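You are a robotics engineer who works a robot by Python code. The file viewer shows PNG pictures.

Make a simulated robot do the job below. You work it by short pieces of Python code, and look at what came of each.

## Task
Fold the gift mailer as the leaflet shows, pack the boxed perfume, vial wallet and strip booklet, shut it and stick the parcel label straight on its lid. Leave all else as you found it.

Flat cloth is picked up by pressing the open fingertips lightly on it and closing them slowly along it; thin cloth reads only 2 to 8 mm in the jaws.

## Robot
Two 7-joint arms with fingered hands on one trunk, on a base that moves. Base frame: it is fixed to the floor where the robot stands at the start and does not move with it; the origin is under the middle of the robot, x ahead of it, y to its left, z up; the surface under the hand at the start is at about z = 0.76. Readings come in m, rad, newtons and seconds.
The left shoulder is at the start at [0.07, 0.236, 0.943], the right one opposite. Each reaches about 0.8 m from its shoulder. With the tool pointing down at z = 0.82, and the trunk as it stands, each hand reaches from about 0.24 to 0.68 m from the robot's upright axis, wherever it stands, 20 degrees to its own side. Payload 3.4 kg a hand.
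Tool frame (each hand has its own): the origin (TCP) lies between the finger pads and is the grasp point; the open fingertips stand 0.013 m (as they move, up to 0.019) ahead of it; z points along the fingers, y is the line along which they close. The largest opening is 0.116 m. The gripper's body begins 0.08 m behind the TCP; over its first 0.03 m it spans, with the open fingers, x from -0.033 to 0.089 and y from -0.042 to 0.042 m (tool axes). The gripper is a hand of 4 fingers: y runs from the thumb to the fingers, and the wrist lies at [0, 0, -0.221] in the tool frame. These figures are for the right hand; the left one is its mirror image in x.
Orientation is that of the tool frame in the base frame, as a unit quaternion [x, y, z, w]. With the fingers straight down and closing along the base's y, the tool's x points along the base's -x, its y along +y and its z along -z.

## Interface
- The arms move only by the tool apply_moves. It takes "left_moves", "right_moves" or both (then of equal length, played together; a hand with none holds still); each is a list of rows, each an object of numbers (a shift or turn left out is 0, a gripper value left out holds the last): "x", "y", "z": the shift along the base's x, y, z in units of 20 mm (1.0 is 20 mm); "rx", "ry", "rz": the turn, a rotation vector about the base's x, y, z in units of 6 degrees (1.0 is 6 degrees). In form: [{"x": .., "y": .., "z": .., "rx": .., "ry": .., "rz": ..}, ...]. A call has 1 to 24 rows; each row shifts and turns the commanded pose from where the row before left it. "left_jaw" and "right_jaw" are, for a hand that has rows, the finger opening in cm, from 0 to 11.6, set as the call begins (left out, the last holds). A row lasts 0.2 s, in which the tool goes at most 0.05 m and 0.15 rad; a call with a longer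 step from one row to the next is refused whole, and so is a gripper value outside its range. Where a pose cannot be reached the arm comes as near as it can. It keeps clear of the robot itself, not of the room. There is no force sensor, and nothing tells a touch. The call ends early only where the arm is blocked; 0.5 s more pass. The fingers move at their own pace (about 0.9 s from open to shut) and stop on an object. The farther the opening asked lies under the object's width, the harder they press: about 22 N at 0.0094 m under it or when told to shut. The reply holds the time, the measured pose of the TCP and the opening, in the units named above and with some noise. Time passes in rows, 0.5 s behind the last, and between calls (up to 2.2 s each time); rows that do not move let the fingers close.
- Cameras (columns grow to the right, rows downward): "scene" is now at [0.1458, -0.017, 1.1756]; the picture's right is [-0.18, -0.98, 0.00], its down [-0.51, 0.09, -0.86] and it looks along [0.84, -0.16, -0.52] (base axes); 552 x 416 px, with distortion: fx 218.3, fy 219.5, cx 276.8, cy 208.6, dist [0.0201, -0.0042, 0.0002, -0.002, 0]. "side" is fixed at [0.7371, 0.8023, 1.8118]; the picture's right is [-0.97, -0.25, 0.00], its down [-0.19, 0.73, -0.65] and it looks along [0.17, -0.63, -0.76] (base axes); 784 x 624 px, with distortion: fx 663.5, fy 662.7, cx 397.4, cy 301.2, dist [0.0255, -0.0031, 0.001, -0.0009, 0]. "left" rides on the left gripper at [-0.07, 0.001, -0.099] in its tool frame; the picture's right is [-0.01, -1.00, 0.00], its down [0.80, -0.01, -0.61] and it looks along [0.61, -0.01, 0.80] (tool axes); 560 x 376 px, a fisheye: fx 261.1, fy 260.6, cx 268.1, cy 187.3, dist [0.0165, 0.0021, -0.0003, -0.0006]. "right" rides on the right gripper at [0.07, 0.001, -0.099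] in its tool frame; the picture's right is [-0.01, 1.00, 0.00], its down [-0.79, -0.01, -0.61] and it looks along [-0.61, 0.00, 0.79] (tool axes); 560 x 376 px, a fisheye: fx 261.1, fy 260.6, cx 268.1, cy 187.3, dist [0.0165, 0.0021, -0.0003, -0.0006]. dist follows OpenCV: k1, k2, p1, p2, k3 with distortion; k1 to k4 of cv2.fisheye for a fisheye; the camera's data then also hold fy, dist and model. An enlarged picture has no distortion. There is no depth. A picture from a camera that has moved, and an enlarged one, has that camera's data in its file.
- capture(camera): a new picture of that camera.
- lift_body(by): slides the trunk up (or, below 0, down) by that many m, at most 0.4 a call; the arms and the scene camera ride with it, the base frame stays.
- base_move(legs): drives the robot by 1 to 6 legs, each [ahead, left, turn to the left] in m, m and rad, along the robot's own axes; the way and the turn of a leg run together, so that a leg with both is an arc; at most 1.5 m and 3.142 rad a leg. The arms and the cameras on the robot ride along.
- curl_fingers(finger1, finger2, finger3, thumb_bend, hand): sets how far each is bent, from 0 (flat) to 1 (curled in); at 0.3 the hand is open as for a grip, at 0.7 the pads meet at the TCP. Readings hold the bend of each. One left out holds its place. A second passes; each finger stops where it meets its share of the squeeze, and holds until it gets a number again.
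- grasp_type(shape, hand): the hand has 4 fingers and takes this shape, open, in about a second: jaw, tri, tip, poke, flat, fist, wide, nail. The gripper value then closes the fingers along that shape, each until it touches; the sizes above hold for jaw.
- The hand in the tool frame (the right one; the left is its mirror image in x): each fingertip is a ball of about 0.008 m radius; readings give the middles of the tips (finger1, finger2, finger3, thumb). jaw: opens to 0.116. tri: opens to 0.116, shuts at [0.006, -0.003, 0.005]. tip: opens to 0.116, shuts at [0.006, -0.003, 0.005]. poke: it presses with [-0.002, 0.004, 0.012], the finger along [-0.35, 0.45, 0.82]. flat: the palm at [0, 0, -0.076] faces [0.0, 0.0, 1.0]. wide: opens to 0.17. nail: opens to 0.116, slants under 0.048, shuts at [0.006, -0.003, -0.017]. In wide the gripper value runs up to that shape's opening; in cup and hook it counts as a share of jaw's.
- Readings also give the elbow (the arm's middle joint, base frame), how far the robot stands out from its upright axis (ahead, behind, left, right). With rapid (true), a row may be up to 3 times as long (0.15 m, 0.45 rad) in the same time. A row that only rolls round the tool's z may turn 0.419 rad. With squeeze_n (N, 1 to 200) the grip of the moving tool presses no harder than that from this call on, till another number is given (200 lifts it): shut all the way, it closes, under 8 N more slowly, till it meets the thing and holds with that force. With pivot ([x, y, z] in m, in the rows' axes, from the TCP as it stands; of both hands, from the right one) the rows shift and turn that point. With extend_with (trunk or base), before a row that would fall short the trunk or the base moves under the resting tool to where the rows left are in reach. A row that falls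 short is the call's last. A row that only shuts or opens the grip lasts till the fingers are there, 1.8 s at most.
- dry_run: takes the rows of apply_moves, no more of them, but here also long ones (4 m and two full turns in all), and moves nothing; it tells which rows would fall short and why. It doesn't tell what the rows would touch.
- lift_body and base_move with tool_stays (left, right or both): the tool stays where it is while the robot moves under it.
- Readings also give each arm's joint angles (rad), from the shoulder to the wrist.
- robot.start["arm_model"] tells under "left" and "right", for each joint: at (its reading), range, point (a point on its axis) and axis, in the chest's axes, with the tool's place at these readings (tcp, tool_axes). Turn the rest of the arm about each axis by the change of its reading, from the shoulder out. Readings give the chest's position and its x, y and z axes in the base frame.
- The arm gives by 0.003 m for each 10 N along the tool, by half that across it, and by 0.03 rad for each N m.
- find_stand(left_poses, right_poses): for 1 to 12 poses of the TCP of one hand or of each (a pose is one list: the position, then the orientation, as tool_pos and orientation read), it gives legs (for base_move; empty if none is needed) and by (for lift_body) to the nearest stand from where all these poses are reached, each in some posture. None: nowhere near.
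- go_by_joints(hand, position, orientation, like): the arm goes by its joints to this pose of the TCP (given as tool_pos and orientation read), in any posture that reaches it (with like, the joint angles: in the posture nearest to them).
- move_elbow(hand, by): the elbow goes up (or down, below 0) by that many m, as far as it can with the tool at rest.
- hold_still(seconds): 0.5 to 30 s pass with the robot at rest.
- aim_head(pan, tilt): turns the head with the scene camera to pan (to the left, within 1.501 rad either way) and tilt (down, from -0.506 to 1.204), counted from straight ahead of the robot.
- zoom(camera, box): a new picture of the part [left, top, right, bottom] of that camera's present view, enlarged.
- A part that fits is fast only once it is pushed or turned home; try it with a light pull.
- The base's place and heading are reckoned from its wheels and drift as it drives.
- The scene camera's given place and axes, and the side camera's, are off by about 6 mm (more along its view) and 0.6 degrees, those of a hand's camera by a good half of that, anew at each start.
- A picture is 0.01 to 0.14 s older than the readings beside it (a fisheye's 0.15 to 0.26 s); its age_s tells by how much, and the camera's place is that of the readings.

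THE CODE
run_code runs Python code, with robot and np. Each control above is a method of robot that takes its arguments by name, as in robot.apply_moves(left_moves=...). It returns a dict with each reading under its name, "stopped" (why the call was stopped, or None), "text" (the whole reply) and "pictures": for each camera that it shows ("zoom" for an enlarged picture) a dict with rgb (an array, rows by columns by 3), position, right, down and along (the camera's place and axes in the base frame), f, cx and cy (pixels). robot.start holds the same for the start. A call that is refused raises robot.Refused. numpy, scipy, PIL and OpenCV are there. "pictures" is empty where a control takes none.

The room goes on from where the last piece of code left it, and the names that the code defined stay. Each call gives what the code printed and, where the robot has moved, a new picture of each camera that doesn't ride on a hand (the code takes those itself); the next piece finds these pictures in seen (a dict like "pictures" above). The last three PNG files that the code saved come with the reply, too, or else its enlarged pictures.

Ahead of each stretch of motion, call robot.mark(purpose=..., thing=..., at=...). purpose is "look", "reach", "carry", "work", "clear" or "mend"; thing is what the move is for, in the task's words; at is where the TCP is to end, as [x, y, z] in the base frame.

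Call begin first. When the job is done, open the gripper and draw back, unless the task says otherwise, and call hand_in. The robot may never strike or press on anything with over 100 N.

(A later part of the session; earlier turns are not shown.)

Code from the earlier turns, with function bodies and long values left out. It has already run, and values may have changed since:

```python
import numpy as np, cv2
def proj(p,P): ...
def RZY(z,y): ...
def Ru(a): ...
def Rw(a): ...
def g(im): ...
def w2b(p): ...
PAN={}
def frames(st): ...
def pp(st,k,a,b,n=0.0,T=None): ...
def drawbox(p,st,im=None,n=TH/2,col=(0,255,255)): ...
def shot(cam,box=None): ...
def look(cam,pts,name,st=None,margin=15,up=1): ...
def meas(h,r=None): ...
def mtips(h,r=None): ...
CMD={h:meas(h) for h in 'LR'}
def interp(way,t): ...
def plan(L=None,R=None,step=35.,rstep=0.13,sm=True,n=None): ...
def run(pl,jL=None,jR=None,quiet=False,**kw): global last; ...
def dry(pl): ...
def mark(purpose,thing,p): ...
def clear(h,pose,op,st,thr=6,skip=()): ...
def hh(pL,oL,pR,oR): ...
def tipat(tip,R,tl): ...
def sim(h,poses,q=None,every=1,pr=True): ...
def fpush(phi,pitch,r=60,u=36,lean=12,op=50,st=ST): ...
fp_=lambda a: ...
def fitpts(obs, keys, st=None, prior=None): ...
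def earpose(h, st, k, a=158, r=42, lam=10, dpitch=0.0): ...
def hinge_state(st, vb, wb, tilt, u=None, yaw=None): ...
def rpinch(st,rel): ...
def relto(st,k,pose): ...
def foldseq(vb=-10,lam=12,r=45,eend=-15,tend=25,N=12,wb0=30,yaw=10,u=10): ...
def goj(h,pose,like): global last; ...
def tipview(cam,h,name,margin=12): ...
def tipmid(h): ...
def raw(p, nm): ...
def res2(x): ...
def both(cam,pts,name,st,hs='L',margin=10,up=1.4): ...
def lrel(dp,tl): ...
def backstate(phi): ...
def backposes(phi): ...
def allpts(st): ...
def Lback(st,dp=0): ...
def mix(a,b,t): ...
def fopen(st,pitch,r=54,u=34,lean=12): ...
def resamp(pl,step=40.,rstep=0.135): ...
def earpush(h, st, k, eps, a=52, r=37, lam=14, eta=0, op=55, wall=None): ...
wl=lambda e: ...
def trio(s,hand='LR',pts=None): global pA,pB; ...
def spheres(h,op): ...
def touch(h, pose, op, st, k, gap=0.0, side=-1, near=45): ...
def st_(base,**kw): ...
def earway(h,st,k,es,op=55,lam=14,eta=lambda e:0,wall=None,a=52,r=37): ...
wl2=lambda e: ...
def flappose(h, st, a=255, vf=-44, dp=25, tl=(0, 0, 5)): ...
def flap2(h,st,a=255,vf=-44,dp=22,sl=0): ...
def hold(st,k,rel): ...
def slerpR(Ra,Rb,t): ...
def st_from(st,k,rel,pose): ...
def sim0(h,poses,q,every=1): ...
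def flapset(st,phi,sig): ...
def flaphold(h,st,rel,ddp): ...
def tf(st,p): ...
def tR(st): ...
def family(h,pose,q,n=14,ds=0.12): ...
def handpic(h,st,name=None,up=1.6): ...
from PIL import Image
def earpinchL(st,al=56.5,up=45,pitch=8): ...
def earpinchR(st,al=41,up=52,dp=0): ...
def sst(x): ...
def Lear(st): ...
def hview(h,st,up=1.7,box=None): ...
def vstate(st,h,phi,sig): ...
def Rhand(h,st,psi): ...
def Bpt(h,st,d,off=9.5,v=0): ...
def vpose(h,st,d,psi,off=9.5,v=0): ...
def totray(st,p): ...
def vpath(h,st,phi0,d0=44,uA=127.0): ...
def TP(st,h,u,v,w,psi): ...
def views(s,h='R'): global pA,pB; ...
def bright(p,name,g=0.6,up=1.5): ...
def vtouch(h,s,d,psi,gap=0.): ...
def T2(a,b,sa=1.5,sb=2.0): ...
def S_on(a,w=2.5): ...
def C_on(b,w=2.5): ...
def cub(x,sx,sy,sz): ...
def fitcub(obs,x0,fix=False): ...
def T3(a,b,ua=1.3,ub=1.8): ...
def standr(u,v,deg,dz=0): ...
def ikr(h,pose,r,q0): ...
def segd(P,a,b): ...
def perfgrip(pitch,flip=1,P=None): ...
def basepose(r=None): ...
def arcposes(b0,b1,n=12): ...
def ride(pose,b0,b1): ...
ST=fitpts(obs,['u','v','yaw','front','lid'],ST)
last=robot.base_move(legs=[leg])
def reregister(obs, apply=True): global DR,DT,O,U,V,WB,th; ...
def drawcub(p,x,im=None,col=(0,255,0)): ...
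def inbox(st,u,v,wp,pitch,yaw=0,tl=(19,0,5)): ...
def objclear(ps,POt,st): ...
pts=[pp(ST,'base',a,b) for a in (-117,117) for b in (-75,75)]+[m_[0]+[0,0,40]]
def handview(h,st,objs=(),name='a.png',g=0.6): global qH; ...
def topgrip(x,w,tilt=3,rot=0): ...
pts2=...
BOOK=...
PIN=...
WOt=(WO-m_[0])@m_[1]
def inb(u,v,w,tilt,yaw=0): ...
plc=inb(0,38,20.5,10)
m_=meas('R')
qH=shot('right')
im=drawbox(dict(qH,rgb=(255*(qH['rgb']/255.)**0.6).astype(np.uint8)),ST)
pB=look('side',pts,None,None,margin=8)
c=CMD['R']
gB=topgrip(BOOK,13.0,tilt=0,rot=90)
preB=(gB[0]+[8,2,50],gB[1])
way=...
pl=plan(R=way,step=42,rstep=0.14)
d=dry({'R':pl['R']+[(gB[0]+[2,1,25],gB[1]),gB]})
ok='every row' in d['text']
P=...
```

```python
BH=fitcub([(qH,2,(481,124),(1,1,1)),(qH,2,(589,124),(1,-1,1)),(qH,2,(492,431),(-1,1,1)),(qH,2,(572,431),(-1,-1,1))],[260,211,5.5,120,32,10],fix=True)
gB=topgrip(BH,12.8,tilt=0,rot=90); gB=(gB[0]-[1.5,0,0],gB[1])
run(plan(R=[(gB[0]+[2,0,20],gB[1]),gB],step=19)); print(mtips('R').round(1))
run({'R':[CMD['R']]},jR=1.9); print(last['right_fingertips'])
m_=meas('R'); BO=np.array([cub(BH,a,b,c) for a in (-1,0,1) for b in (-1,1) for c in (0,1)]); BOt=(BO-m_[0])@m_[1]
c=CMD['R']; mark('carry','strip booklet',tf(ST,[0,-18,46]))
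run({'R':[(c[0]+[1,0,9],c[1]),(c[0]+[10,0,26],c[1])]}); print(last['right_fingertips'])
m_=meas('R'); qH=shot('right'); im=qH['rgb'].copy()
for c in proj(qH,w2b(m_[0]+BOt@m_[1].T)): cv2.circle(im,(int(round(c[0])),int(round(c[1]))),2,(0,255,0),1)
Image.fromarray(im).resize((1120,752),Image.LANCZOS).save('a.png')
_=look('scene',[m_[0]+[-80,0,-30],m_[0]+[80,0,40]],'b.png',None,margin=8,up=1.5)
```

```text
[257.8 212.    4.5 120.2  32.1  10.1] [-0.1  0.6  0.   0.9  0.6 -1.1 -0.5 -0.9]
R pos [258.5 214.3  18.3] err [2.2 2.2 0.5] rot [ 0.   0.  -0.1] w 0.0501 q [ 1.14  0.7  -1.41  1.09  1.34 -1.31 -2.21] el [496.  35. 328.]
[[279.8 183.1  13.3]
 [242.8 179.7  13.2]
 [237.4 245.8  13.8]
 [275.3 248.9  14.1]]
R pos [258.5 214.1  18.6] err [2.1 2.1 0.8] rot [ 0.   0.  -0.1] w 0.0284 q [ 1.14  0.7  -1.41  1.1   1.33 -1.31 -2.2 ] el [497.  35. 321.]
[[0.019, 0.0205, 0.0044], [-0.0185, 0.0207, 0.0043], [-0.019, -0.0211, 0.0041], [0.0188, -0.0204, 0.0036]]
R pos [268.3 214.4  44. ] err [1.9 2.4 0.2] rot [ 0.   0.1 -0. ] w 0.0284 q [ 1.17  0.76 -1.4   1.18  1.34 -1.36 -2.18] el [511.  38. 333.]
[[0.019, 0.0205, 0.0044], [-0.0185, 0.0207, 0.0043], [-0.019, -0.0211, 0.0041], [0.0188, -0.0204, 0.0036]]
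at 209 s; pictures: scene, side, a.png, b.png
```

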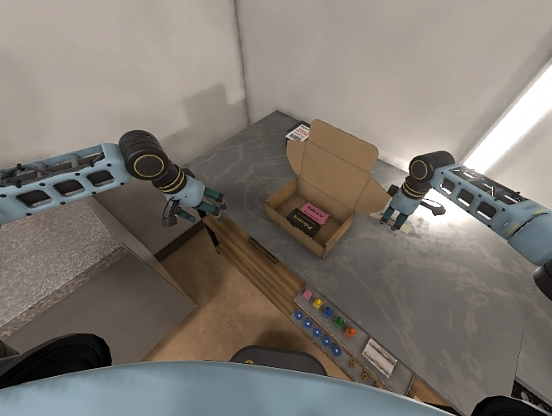

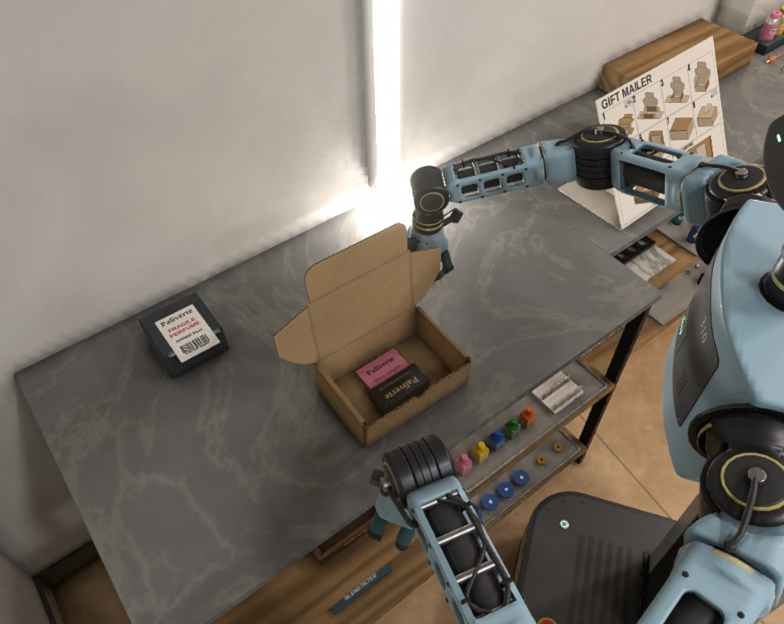

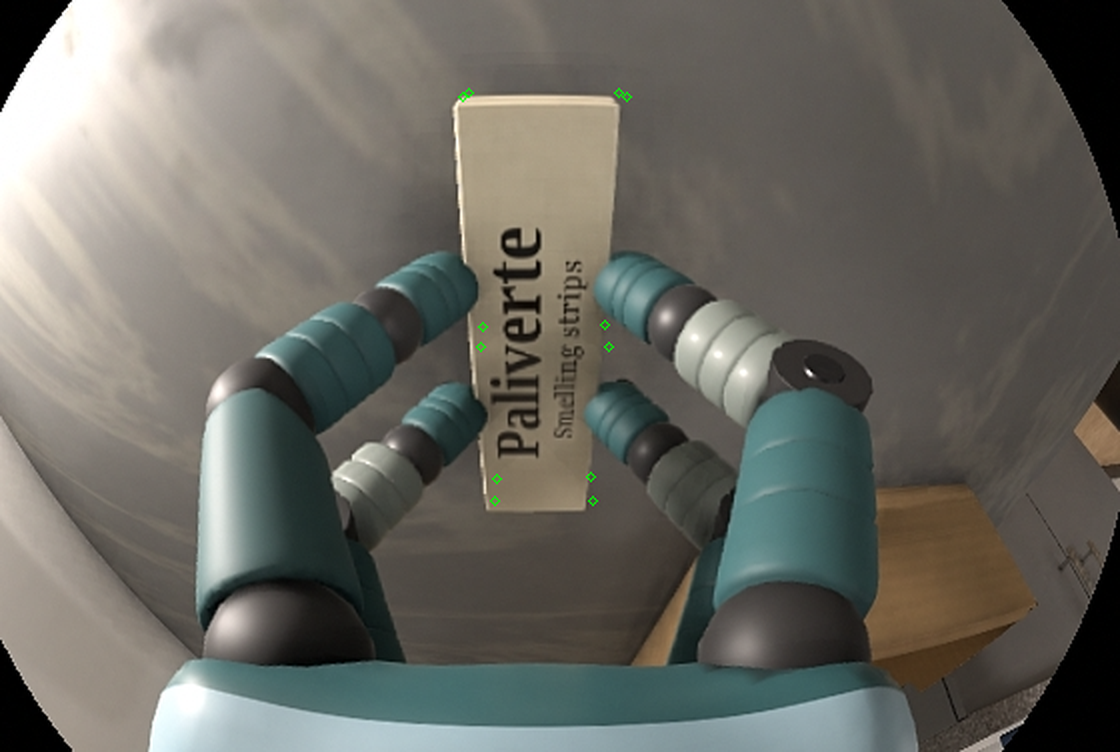

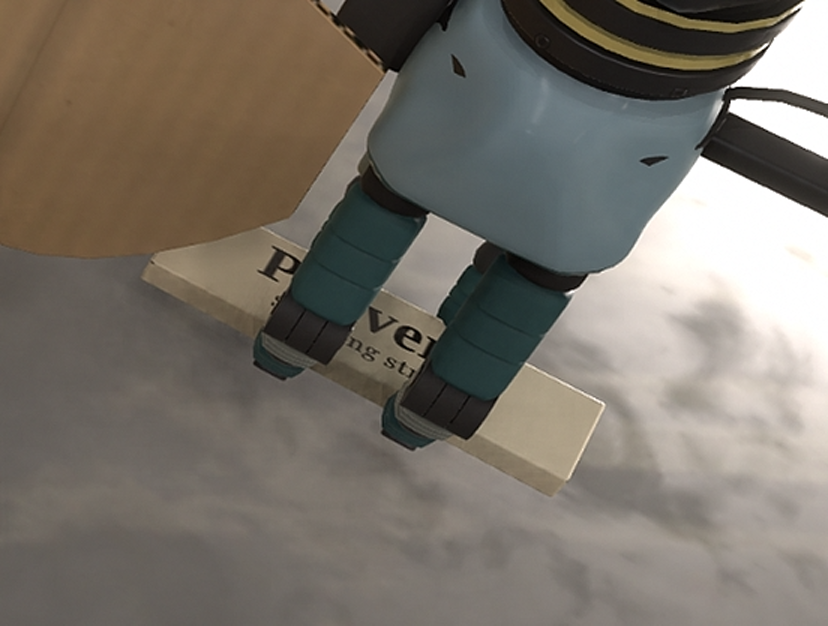

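```python
c=CMD['R']; plc=inb(1.5,-19,43.8,0,yaw=90)
way=[(np.array([325,200,80.]),c[1]),(np.array([335,90,116.]),slerpR(c[1],plc[1],0.5)),(np.array([200,38,128.]),plc[1]),inb(14,-17,116,0,90),inb(2,-18,75,0,90),plc]
pl=plan(R=way,step=40,rstep=0.12); P=pl['R']; P=P[:-1]+[inb(1.5,-19,56,0,90),plc]
for ps in P: print(ps[0].round(),clear('R',ps,44,ST,thr=20),objclear(ps,BOt,ST))
d=dry({'R':P}); ok='every row' in d['text']
if ok:
    run({'R':P}); handview('R',ST,[PIN]); pB=look('side',pts,None,None,margin=8); bright(pB,'b.png',up=1.2)
```

```text
[298. 206.  63.] {} {}
[321. 184.  82.] {} {}
[330. 150.  97.] {} {}
[327. 114. 108.] {} {}
[305.  85. 117.] {} {}
[273.  66. 122.] {'wR': (14.2, 'fing')} {}
[237.  53. 124.] {} {}
[200.  44. 126.] {} {}
[163.  37. 126.] {} {}
[125.  35. 124.] {} {}
[ 88.  34. 116.] {} {}
[68. 33. 87.] {} {}
[65. 31. 61.] {'front': (11.2, 'fing')} {}
[65. 31. 49.] {'front': (4.8, 'fing')} {}
dry 14 every row is in reach
right fingertips at the last pose, as now bent (base frame): [[0.883, 0.145, 0.8], [0.906, 0.175, 0.8], [0.939, 0.149, 0.8], [0.915, 0.12, 0.8]]
R pos [63.8 32.  47.2] err [-1.1  0.6 -1.6] rot [ 0.2 -0.2  0.2] w 0.0283 q [ 1.2   0.2  -1.48  1.14  1.23 -1.44 -1.58] el [362.  -3. 319.]
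at 213 s; pictures: scene, side, a.png, b.png
```

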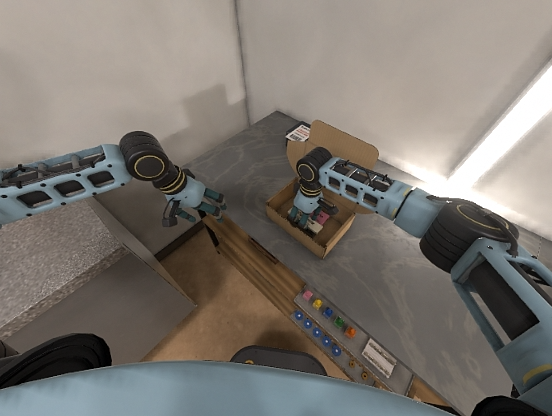

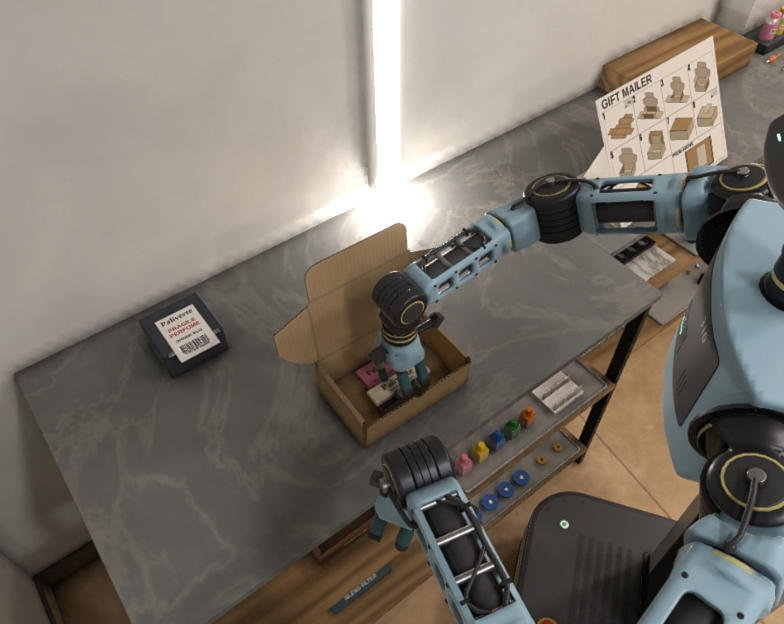

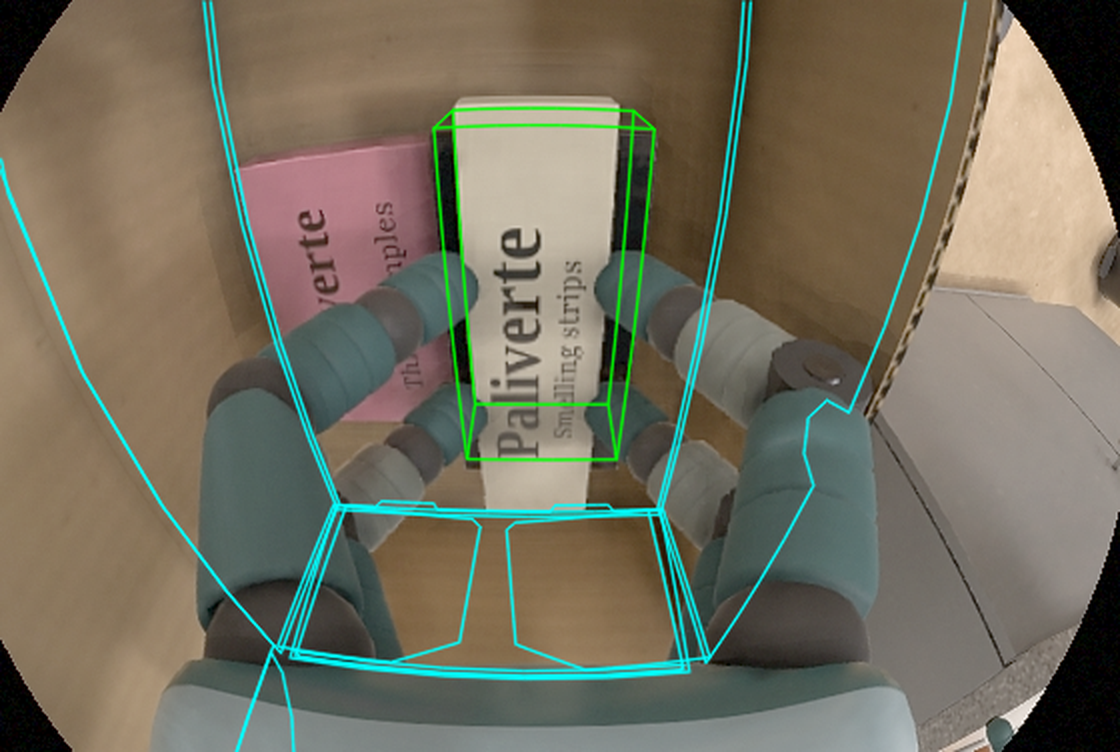

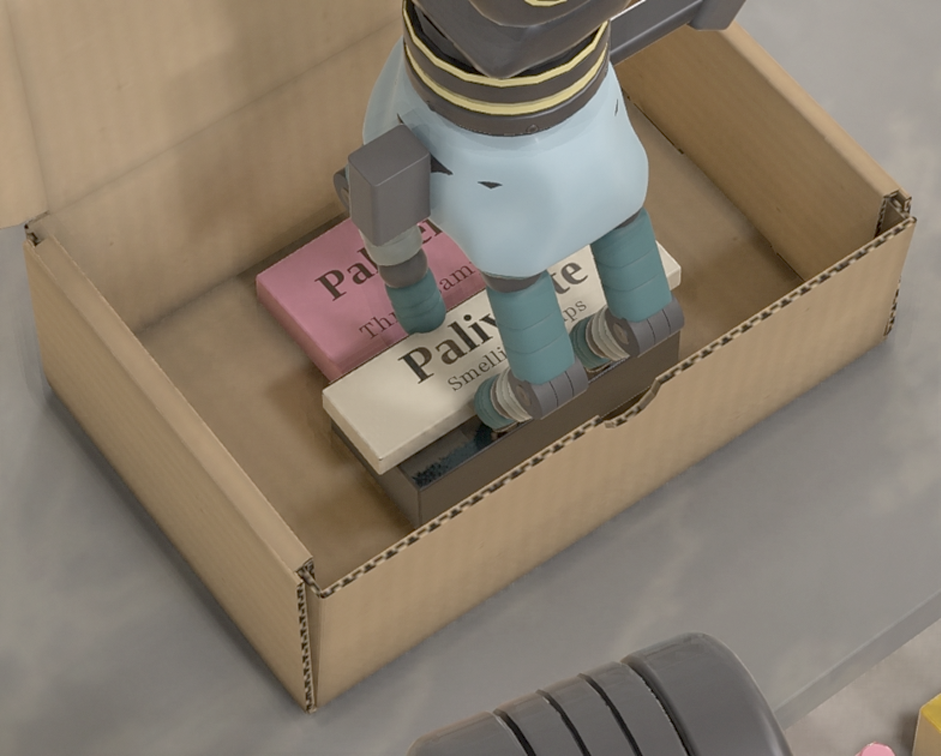

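```python
def tuckpose(st,dp,a=20,b=349,sl=20,h='R'):
    Rt,t=frames(st)['tuck']
    R0=RZY([0,-1,0],[0,0,1])
    R=Rt@Ru(dp)@Rw(-sl)@R0
    return tipat(Rt@np.array([a,b,0])+t,R,(0,0,5))
t0=tuckpose(ST,18); print(t0[0].round(),t0[1].round(2))
TS=[st_(ST,tuck=f) for f in np.linspace(0,110,12)]
TPs=[tuckpose(s,18-36*s['tuck']/110) for s in TS]
c=CMD['R']; preT=(t0[0]+np.array([0,-6,42.]),t0[1])
way=[(c[0]+[0,4,60],c[1]),(np.array([85,52,230.]),slerpR(c[1],t0[1],0.6)),(np.array([88,80,322.]),t0[1]),preT]
pl=plan(R=way,step=42,rstep=0.12)
for ps in pl['R']+[t0]: print(ps[0].round(),clear('R',ps,44,ST,thr=20))
for s,ps in list(zip(TS,TPs))[::2]+[(TS[-1],TPs[-1])]: print(round(s['tuck']),ps[0].round(),ps[1][:,2].round(2),clear('R',ps,2,s,thr=20,skip=('tuck',)),hh(CMD['L'],64,ps,2))
_=sim('R',pl['R']+TPs,every=3)
d=dry({'R':pl['R']+[t0]+TPs[1:]}) 
```

```text
[ 86. 144. 281.] [[ 0.94 -0.   -0.34]
 [ 0.08 -0.97  0.23]
 [-0.33 -0.24 -0.91]]
[65. 34. 90.] {}
[ 69.  39. 131.] {}
[ 75.  44. 171.] {}
[ 81.  50. 211.] {}
[ 85.  59. 251.] {}
[ 87.  71. 290.] {}
[ 87.  97. 320.] {'tuck': (14.3, 'nail')}
[ 86. 138. 323.] {}
[ 86. 144. 281.] {'tuck': (16.1, 'tip')}
0 [ 86. 144. 281.] [-0.34  0.23 -0.91] {} (297.6, 'fing', 'fing')
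20 [ 85. 126. 279.] [-0.34  0.43 -0.83] {} (274.8, 'fing', 'fing')
40 [ 85. 110. 271.] [-0.34  0.62 -0.71] {} (253.5, 'wrist', 'wrist')
60 [ 85.  97. 258.] [-0.34  0.76 -0.55] {} (221.7, 'wrist', 'wrist')
80 [ 85.  90. 242.] [-0.34  0.87 -0.36] {} (197.4, 'fing', 'wrist')
100 [ 85.  88. 224.] [-0.34  0.93 -0.14] {} (168.6, 'fing', 'wrist')
110 [ 85.  90. 215.] [-0.34  0.94 -0.03] {} (162.2, 'fing', 'wrist')
0 [ 1.27  0.24 -1.45  1.22  1.28 -1.5  -1.56] m 0.50 el [369.  10. 339.] 
3 [ 1.46  0.47 -1.4   1.59  1.33 -1.54 -1.44] m 0.47 el [422.  41. 394.] 
6 [ 1.64  0.59 -1.34  1.63  1.39 -1.51 -1.54] m 0.50 el [455.  47. 441.] 
9 [ 1.61  0.62 -1.44  1.62  1.24 -1.38 -1.57] m 0.63 el [462.  49. 430.] 
12 [ 1.64  0.6  -1.61  1.9   0.85 -1.44 -1.3 ] m 0.57 el [456.  48. 434.] 
15 [ 1.62  0.49 -1.83  2.    0.44 -1.61 -1.1 ] m 0.39 el [426.  43. 422.] 
18 [ 1.51  0.34 -2.03  1.91  0.04 -1.8  -1.03] m 0.21 el [392.  31. 388.] 
19 [ 1.45  0.31 -2.08  1.84 -0.1  -1.84 -1.04] m 0.16 el [384.  25. 371.] 
dry 20 every row is in reach
right fingertips at the last pose, as now bent (base frame): [[0.942, 0.076, 0.949], [0.953, 0.112, 0.949], [0.955, 0.111, 0.99], [0.942, 0.076, 0.99]]
at 213 s; pictures: scene, side
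```

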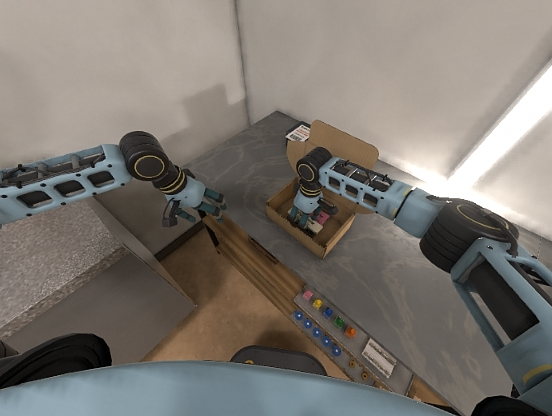

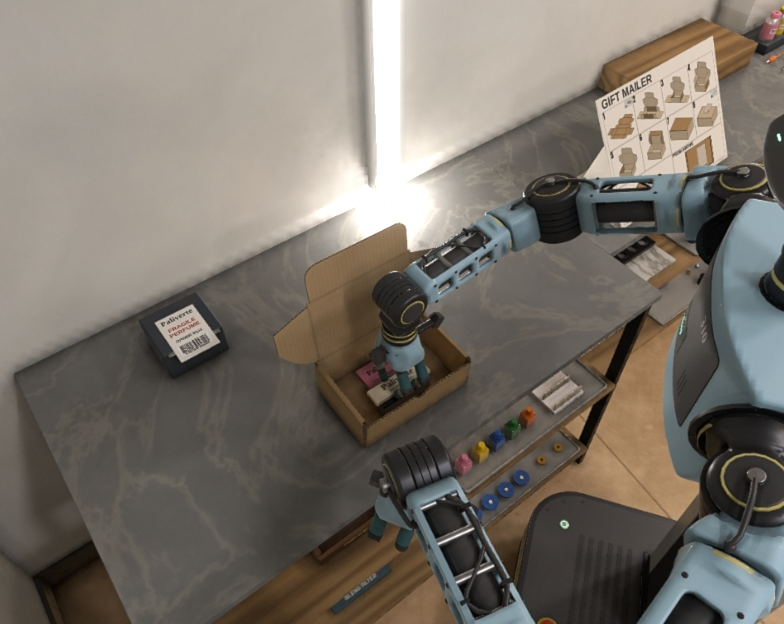

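```python
mark('reach','gift mailer tuck flap',t0[0])
P=[(c[0]+[0,0,1],c[1])]+pl['R']+[t0]
P[-2]=(P[-2][0]+[0,0,2],P[-2][1]); P=P[:-1]+[interp([P[-2],t0],0.5),t0]
run({'R':P},jR=4.2)
handview('R',ST)
pA=look('scene',list(allpts(ST)),'b.png',ST,margin=8,up=1.8)
pB=look('side',list(allpts(ST)),'c.png',ST,margin=8,up=1.2)
```

```text
R pos [ 84.5 143.2 280.8] err [-1.  -0.7 -0.6] rot [-0.2 -0.1  0.1] w 0.0417 q [ 1.47  0.58 -1.23  1.51  1.25 -1.48 -1.68] el [455.  46. 405.]
at 216 s; pictures: scene, side, a.png, b.png, c.png
```

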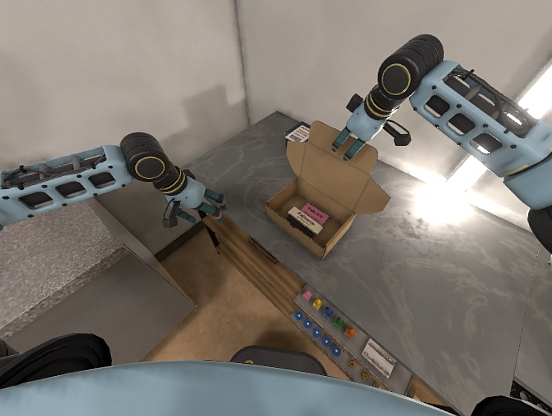

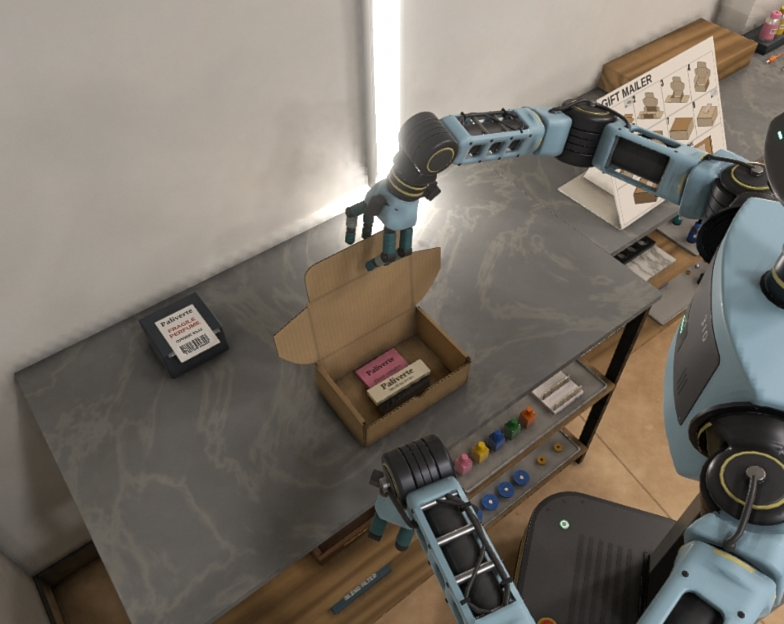

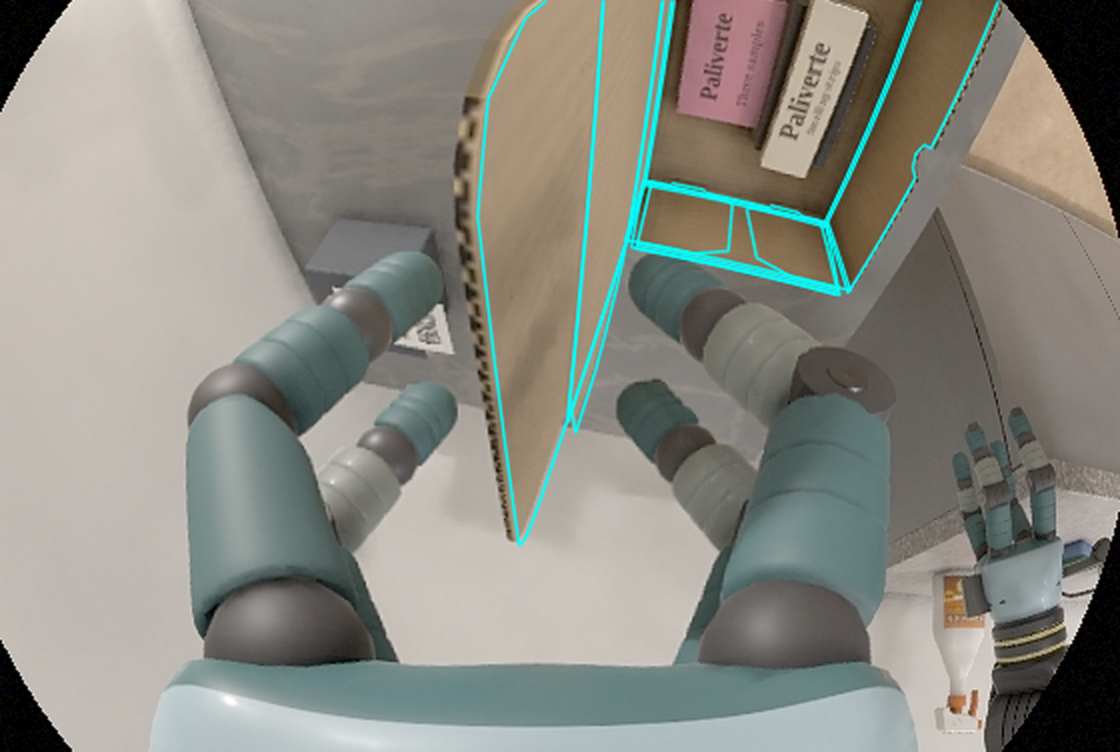

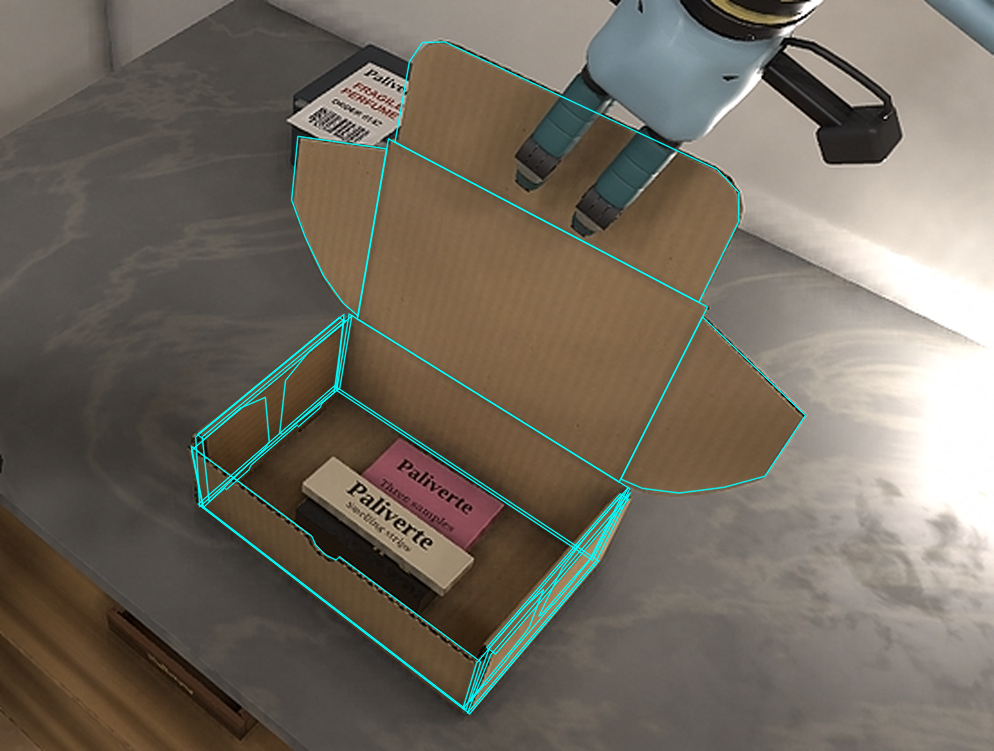

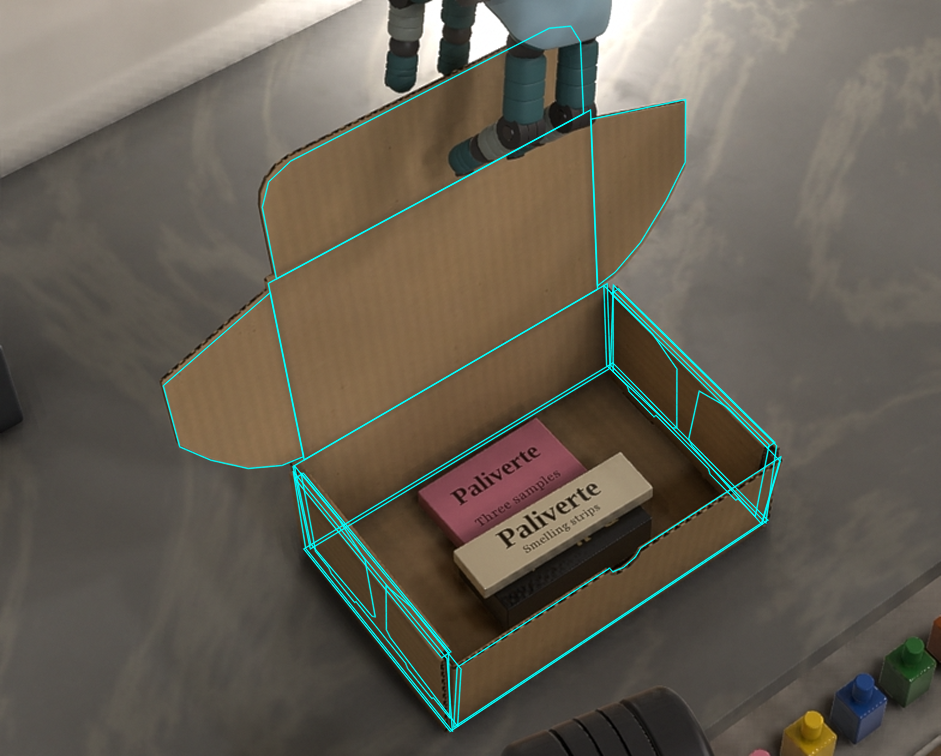

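```python
import inspect
print(ST)
print(PAN)
print(TS)
print([np.round(p[0],1) for p in TPs])
print(meas('R'),meas('L'))
```

```text
{'front': 84.18539398644106, 'back': 86, 'lid': -0.06638708506467722, 'tuck': 0.0, 'feR': 90, 'beR': 90, 'outR': 90, 'spR': 90, 'inR': 90, 'wR': 0.0, 'feL': 90, 'beL': 90, 'outL': 90, 'spL': 90.0, 'inL': 90.0, 'wL': 0.0, 'u': 63.4856366203351, 'v': 50.390513789247294, 'w': 2.5, 'yaw': -0.19358471343112404, 'pitch': 0, 'roll': 0}
{'base': (None, None, None, [(-117, -75.5), (117, -75.5), (117, 75.5), (-117, 75.5)]), 'front': ('base', (0, -75.5), (-1, 0), [(-113.5, -75.5), (-113.5, -152.5), (-11, -152.5), (-8, -145), (0, -141.5), (8, -145), (11, -152.5), (113.5, -152.5), (113.5, -75.5)]), 'back': ('base', (0, 75.5), (1, 0), [(-113.5, 75.5), (113.5, 75.5), (113.5, 154), (-113.5, 154)]), 'lid': ('back', (0, 154), (1, 0), [(-106, 154), (106, 154), (106, 300), (-106, 300)]), 'tuck': ('lid', (0, 300), (1, 0), [(-101, 300), (101, 300), (101, 352), (95, 366), (81, 372), (-81, 372), (-95, 366), (-101, 352)]), 'feR': ('front', (113.5, 0), (0, -1), [(113.5, -77.5), (113.5, -151), (160, -148), (184, -135), (184, -81), (180, -77.5)]), 'beR': ('back', (113.5, 0), (0, -1), [(113.5, 78), (180, 78), (184, 82), (184, 137), (160, 149), (113.5, 152)]), 'outR': ('base', (117, 0), (0, -1), [(117, -75.5), (196, -75.5), (196, 76), (117, 76)]), 'spR': ('outR', (196, 0), (0, -1), [(196, -72.5), (202, -72.5), (202, 72.5), (196, 72.5)]), 'inR': ('spR', (202, 0), (0, -1), [(202, -72.5), (279, -69), (279, -53), (282.5, -51), (282.5, -27), (279, -25), (279, 26), (282.5, 28), (282.5, 53), (279, 55), (279, 69.5), (202, 72.5)]), 'wR': ('lid', (106, 0), (0, -1), [(106, 157), (120, 160), (140, 173), (160, 196), (175, 219), (175, 269), (106, 293)]), 'feL': ('front', (-113.5, 0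), (0, 1), [(-180, -77.5), (-184, -81), (-184, -135), (-160, -148), (-113.5, -151), (-113.5, -77.5)]), 'beL': ('back', (-113.5, 0), (0, 1), [(-113.5, 152), (-160, 149), (-184, 137), (-184, 82), (-180, 78), (-113.5, 78)]), 'outL': ('base', (-117, 0), (0, 1), [(-117, 76), (-196, 76), (-196, -75.5), (-117, -75.5)]), 'spL': ('outL', (-196, 0), (0, 1), [(-196, 72.5), (-202, 72.5), (-202, -72.5), (-196, -72.5)]), 'inL': ('spL', (-202, 0), (0, 1), [(-202, 72.5), (-279, 69.5), (-279, 55), (-282.5, 53), (-282.5, 28), (-279, 26), (-279, -25), (-282.5, -27), (-282.5, -51), (-279, -53), (-279, -69), (-202, -72.5)]), 'wL': ('lid', (-106, 0), (0, 1), [(-106, 293), (-175, 269), (-175, 219), (-160, 196), (-140, 173), (-120, 160), (-106, 157)])}
[{'front': 84.18539398644106, 'back': 86, 'lid': -0.06638708506467722, 'tuck': np.float64(0.0), 'feR': 90, 'beR': 90, 'outR': 90, 'spR': 90, 'inR': 90, 'wR': 0.0, 'feL': 90, 'beL': 90, 'outL': 90, 'spL': 90.0, 'inL': 90.0, 'wL': 0.0, 'u': 63.4856366203351, 'v': 50.390513789247294, 'w': 2.5, 'yaw': -0.19358471343112404, 'pitch': 0, 'roll': 0}, {'front': 84.18539398644106, 'back': 86, 'lid': -0.06638708506467722, 'tuck': np.float64(10.0), 'feR': 90, 'beR': 90, 'outR': 90, 'spR': 90, 'inR': 90, 'wR': 0.0, 'feL': 90, 'beL': 90, 'outL': 90, 'spL': 90.0, 'inL': 90.0, 'wL': 0.0, 'u': 63.4856366203351, 'v': 50.390513789247294, 'w': 2.5, 'yaw': -0.19358471343112404, 'pitch': 0, 'roll': 0}, {'front': 84.18539398644106, 'back': 86, 'lid': -0.06638708506467722, 'tuck': np.float64(20.0), 'feR': 90, 'beR': 90, 'outR': 90, 'spR': 90, 'inR': 90, 'wR': 0.0, 'feL': 90, 'beL': 90, 'outL': 90, 'spL': 90.0, 'inL': 90.0, 'wL': 0.0, 'u': 63.4856366203351, 'v': 50.390513789247294, 'w': 2.5, 'yaw': -0.19358471343112404, 'pitch': 0, 'roll': 0}, {'front': 84.18539398644106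, 'back': 86, 'lid': -0.06638708506467722, 'tuck': np.float64(30.0), 'feR': 90, 'beR': 90, 'outR': 90, 'spR': 90, 'inR': 90, 'wR': 0.0, 'feL': 90, 'beL': 90, 'outL': 90, 'spL': 90.0, 'inL': 90.0, 'wL': 0.0, 'u': 63.4856366203351, 'v': 50.390513789247294, 'w': 2.5, 'yaw': -0.19358471343112404, 'pitch': 0, 'roll': 0}, {'front': 84.18539398644106, 'back': 86, 'lid': -0.06638708506467722, 'tuck': np.float64(40.0), 'feR': 90, 'beR': 90, 'outR': 90, 'spR': 90, 'inR': 90, 'wR': 0.0, 'feL': 90, 'beL': 90, 'outL': 90, 'spL': 90.0, 'inL': 90.0, 'wL': 0.0, 'u': 63.4856366203351, 'v': 50.390513789247294, 'w': 2.5, 'yaw': -0.19358471343112404, 'pitch': 0, 'roll': 0}, {'front': 84.18539398644106, 'back': 86, 'lid': -0.06638708506467722, 'tuck': np.float64(50.0), 'feR': 90, 'beR': 90, 'outR': 90, 'spR': 90, 'inR': 90, 'wR': 0.0, 'feL': 90, 'beL': 90, 'outL': 90, 'spL': 90.0, 'inL': 90.0, 'wL': 0.0, 'u': 63.4856366203351, 'v': 50.390513789247294, 'w': 2.5, 'yaw': -0.19358471343112404, 'pitch': 0, 'roll': 0}, {'front': 84.18539398644106, 'back': 86, 'lid': -0.06638708506467722, 'tuck': np.float64(60.0), 'feR': 90, 'beR': 90, 'outR': 90, 'spR': 90, 'inR': 90, 'wR': 0.0, 'feL': 90, 'beL': 90, 'outL': 90, 'spL': 90.0, 'inL': 90.0, 'wL': 0.0, 'u': 63.4856366203351, 'v': 50.390513789247294, 'w': 2.5, 'yaw': -0.19358471343112404, 'pitch': 0, 'roll': 0}, {'front': 84.18539398644106, 'back': 86, 'lid': -0.06638708506467722, 'tuck': np.float64(70.0), 'feR': 90, 'beR': 90, 'outR': 90, 'spR': 90, 'inR': 90, 'wR': 0.0, 'feL': 90, 'beL': 90, 'outL': 90, 'spL': 90.0, 'inL': 90.0, 'wL': 0.0, 'u': 63.4856366203351, 'v': 50.390513789247294, 'w': 2.5, 'yaw': -0.19358471343112404, 'pitch': 0, 'roll': 0}, {'front': 84.18539398644106, 'back': 86, 'lid': -0.06638708506467722, 'tuck': np.float64(80.0), 'feR':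 90, 'beR': 90, 'outR': 90, 'spR': 90, 'inR': 90, 'wR': 0.0, 'feL': 90, 'beL': 90, 'outL': 90, 'spL': 90.0, 'inL': 90.0, 'wL': 0.0, 'u': 63.4856366203351, 'v': 50.390513789247294, 'w': 2.5, 'yaw': -0.19358471343112404, 'pitch': 0, 'roll': 0}, {'front': 84.18539398644106, 'back': 86, 'lid': -0.06638708506467722, 'tuck': np.float64(90.0), 'feR': 90, 'beR': 90, 'outR': 90, 'spR': 90, 'inR': 90, 'wR': 0.0, 'feL': 90, 'beL': 90, 'outL': 90, 'spL': 90.0, 'inL': 90.0, 'wL': 0.0, 'u': 63.4856366203351, 'v': 50.390513789247294, 'w': 2.5, 'yaw': -0.19358471343112404, 'pitch': 0, 'roll': 0}, {'front': 84.18539398644106, 'back': 86, 'lid': -0.06638708506467722, 'tuck': np.float64(100.0), 'feR': 90, 'beR': 90, 'outR': 90, 'spR': 90, 'inR': 90, 'wR': 0.0, 'feL': 90, 'beL': 90, 'outL': 90, 'spL': 90.0, 'inL': 90.0, 'wL': 0.0, 'u': 63.4856366203351, 'v': 50.390513789247294, 'w': 2.5, 'yaw': -0.19358471343112404, 'pitch': 0, 'roll': 0}, {'front': 84.18539398644106, 'back': 86, 'lid': -0.06638708506467722, 'tuck': np.float64(110.0), 'feR': 90, 'beR': 90, 'outR': 90, 'spR': 90, 'inR': 90, 'wR': 0.0, 'feL': 90, 'beL': 90, 'outL': 90, 'spL': 90.0, 'inL': 90.0, 'wL': 0.0, 'u': 63.4856366203351, 'v': 50.390513789247294, 'w': 2.5, 'yaw': -0.19358471343112404, 'pitch': 0, 'roll': 0}]
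[array([ 85.5, 144. , 281.4]), array([ 85.5, 134.9, 281.1]), array([ 85.5, 126. , 279.2]), array([ 85.4, 117.6, 275.9]), array([ 85.4, 109.8, 271.2]), array([ 85.4, 103. , 265.2]), array([ 85.4,  97.2, 258.1]), array([ 85.3,  92.8, 250.2]), array([ 85.3,  89.8, 241.6]), array([ 85.3,  88.2, 232.7]), array([ 85.3,  88.3, 223.6]), array([ 85.3,  89.8, 214.7])]
(array([ 84.5119, 143.2453, 280.8   ]), array([[ 0.9404, -0.002 , -0.34  ],
       [ 0.0791, -0.9712,  0.2246],
       [-0.3307, -0.2381, -0.9132]])) (array([-105.0416, -192.0528,  150.4   ]), array([[-0.572 ,  0.8172,  0.0713],
       [ 0.8019,  0.5387,  0.2585],
       [ 0.1728,  0.205 , -0.9634]]))
at 216 s; pictures: none, as the robot has not moved
```

```python
trio(ST,'R')
```

```text
at 216 s; pictures: a.png, c.png, b.png
```

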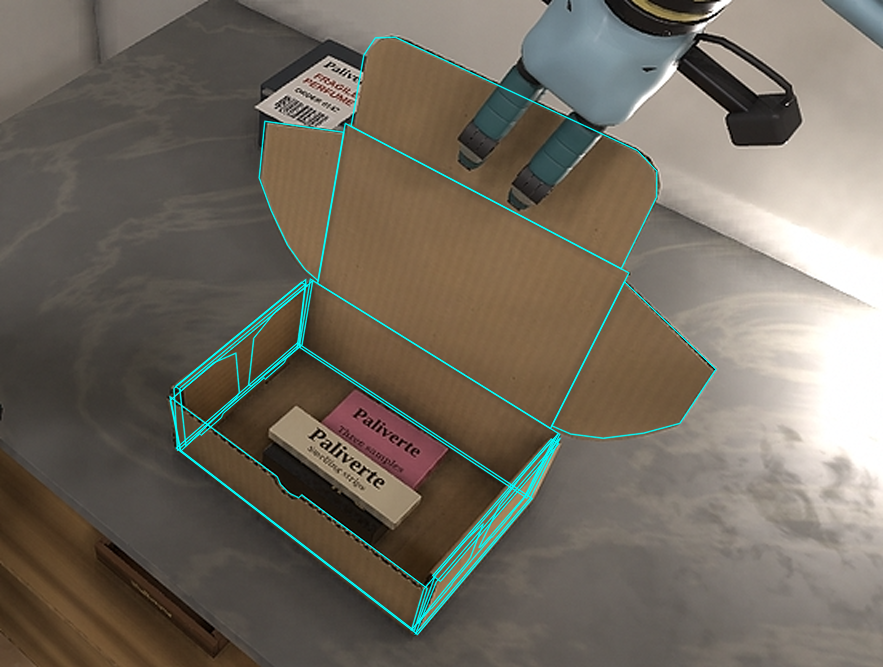

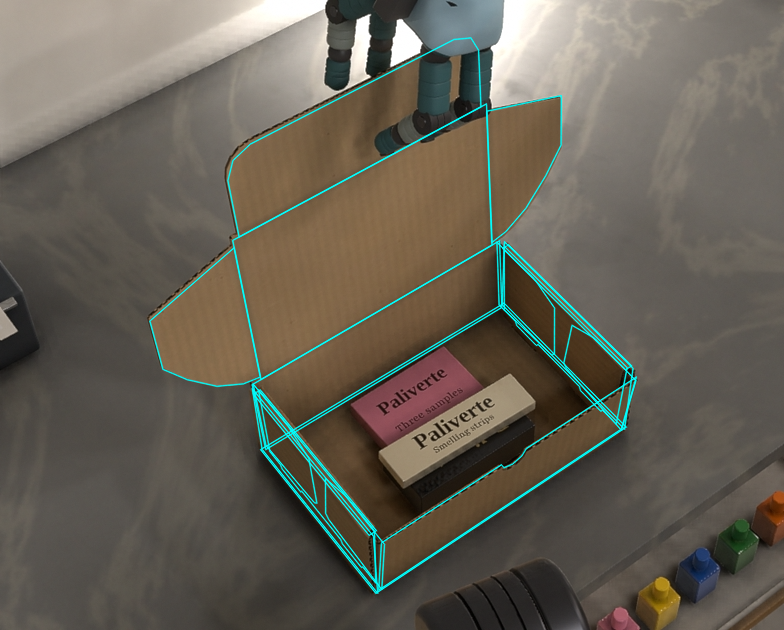

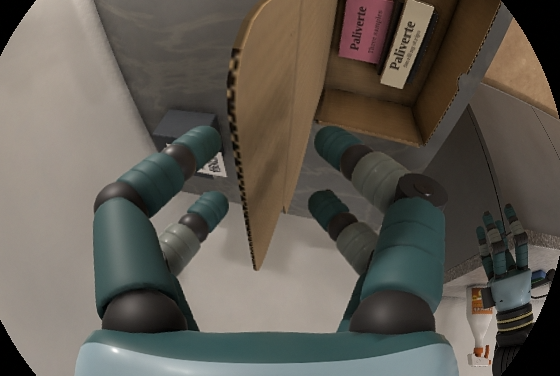

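```python
mark('work','gift mailer tuck flap',TPs[-1][0])
run({'R':[CMD['R']]},jR=0)
run(resamp({'R':TPs[1:6]}))
trio(TS[5],'R')
```

```text
R pos [ 84.7 144.1 279.1] err [-0.8  0.2 -2.3] rot [-0.3 -0.4 -0. ] w 0.0001 q [ 1.47  0.58 -1.23  1.51  1.25 -1.48 -1.69] el [455.  46. 405.]
R pos [ 86.3 103.6 271.3] err [0.9 0.6 6.1] rot [0.3 0.2 0.1] w 0.0008 q [ 1.47  0.57 -1.5   1.96  0.61 -1.58 -1.33] el [451.  45. 399.]
at 220 s; pictures: scene, side, a.png, c.png, b.png
```

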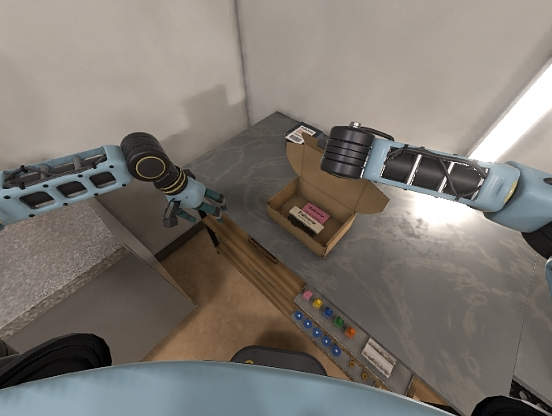

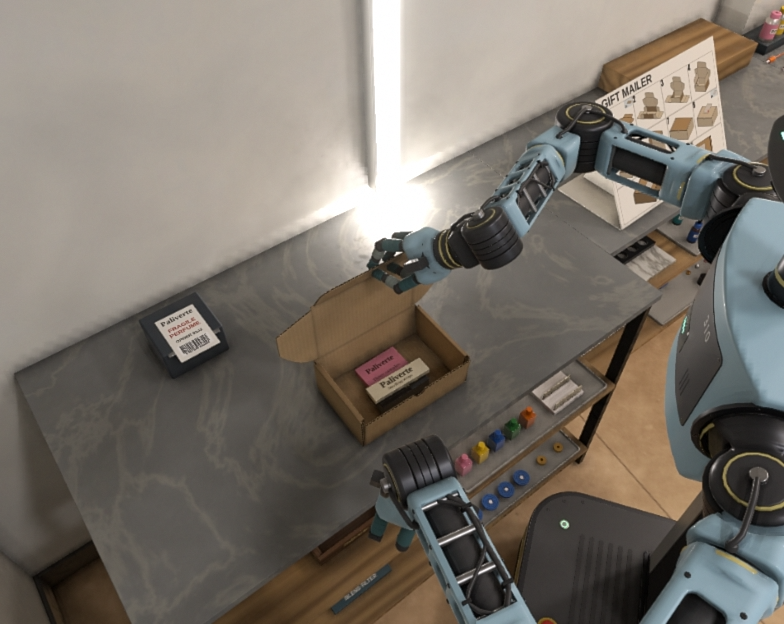

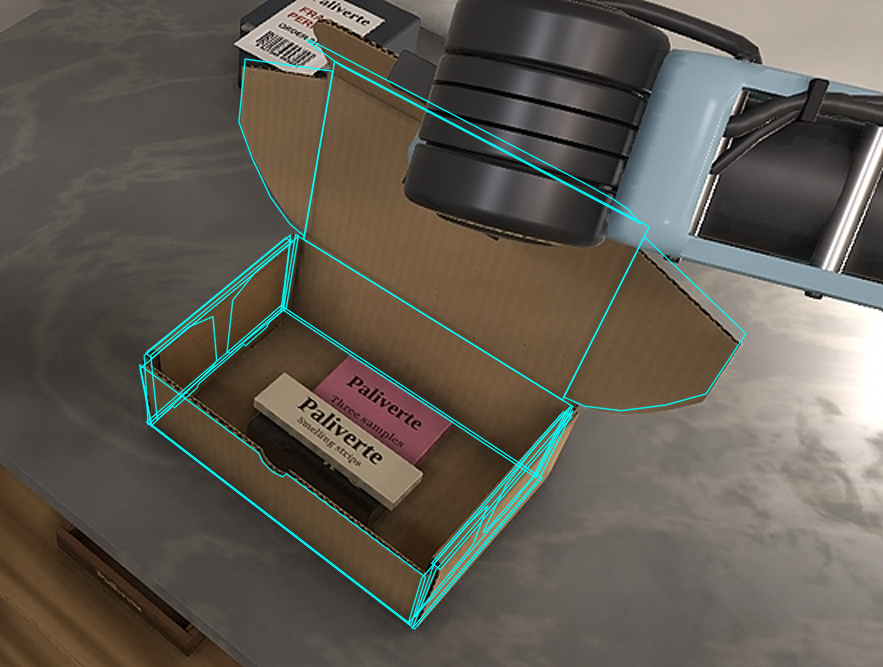

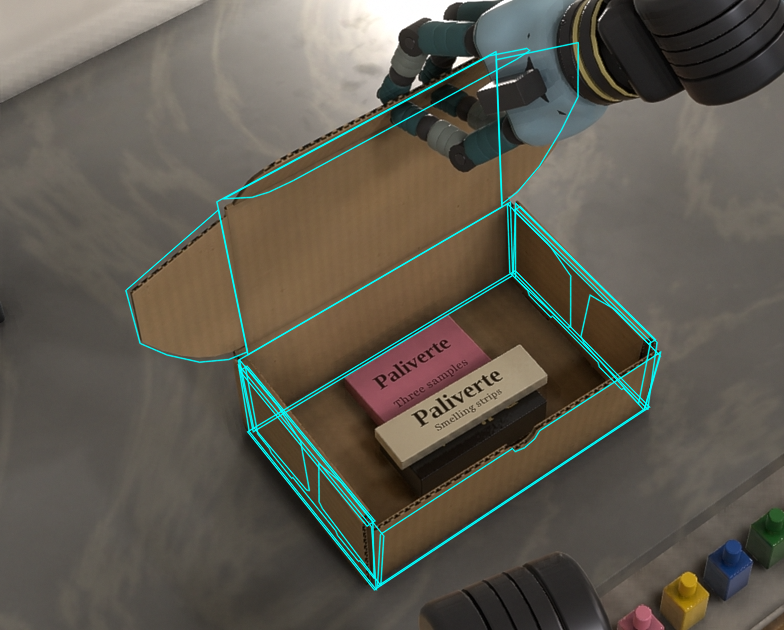

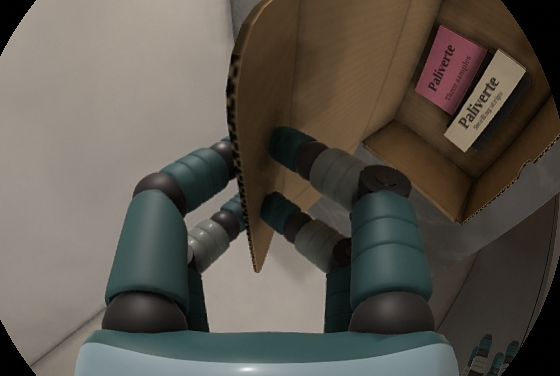

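```python
s=TS[5]
p1=look('side',[pp(s,'wL',-175,219),pp(s,'tuck',-101,372),pp(s,'lid',-106,154),pp(s,'tuck',0,372),pp(TS[0],'tuck',-101,372)],'a.png',None,margin=10,up=1.3)
p2=look('scene',[pp(s,'wL',-175,219),pp(s,'tuck',-101,372),pp(s,'lid',-106,154),pp(s,'tuck',-50,372),pp(TS[0],'tuck',-101,372)],'c.png',None,margin=8,up=1.8)
handview('R',s,name='b.png')
```

```text
at 220 s; pictures: a.png, c.png, b.png
```

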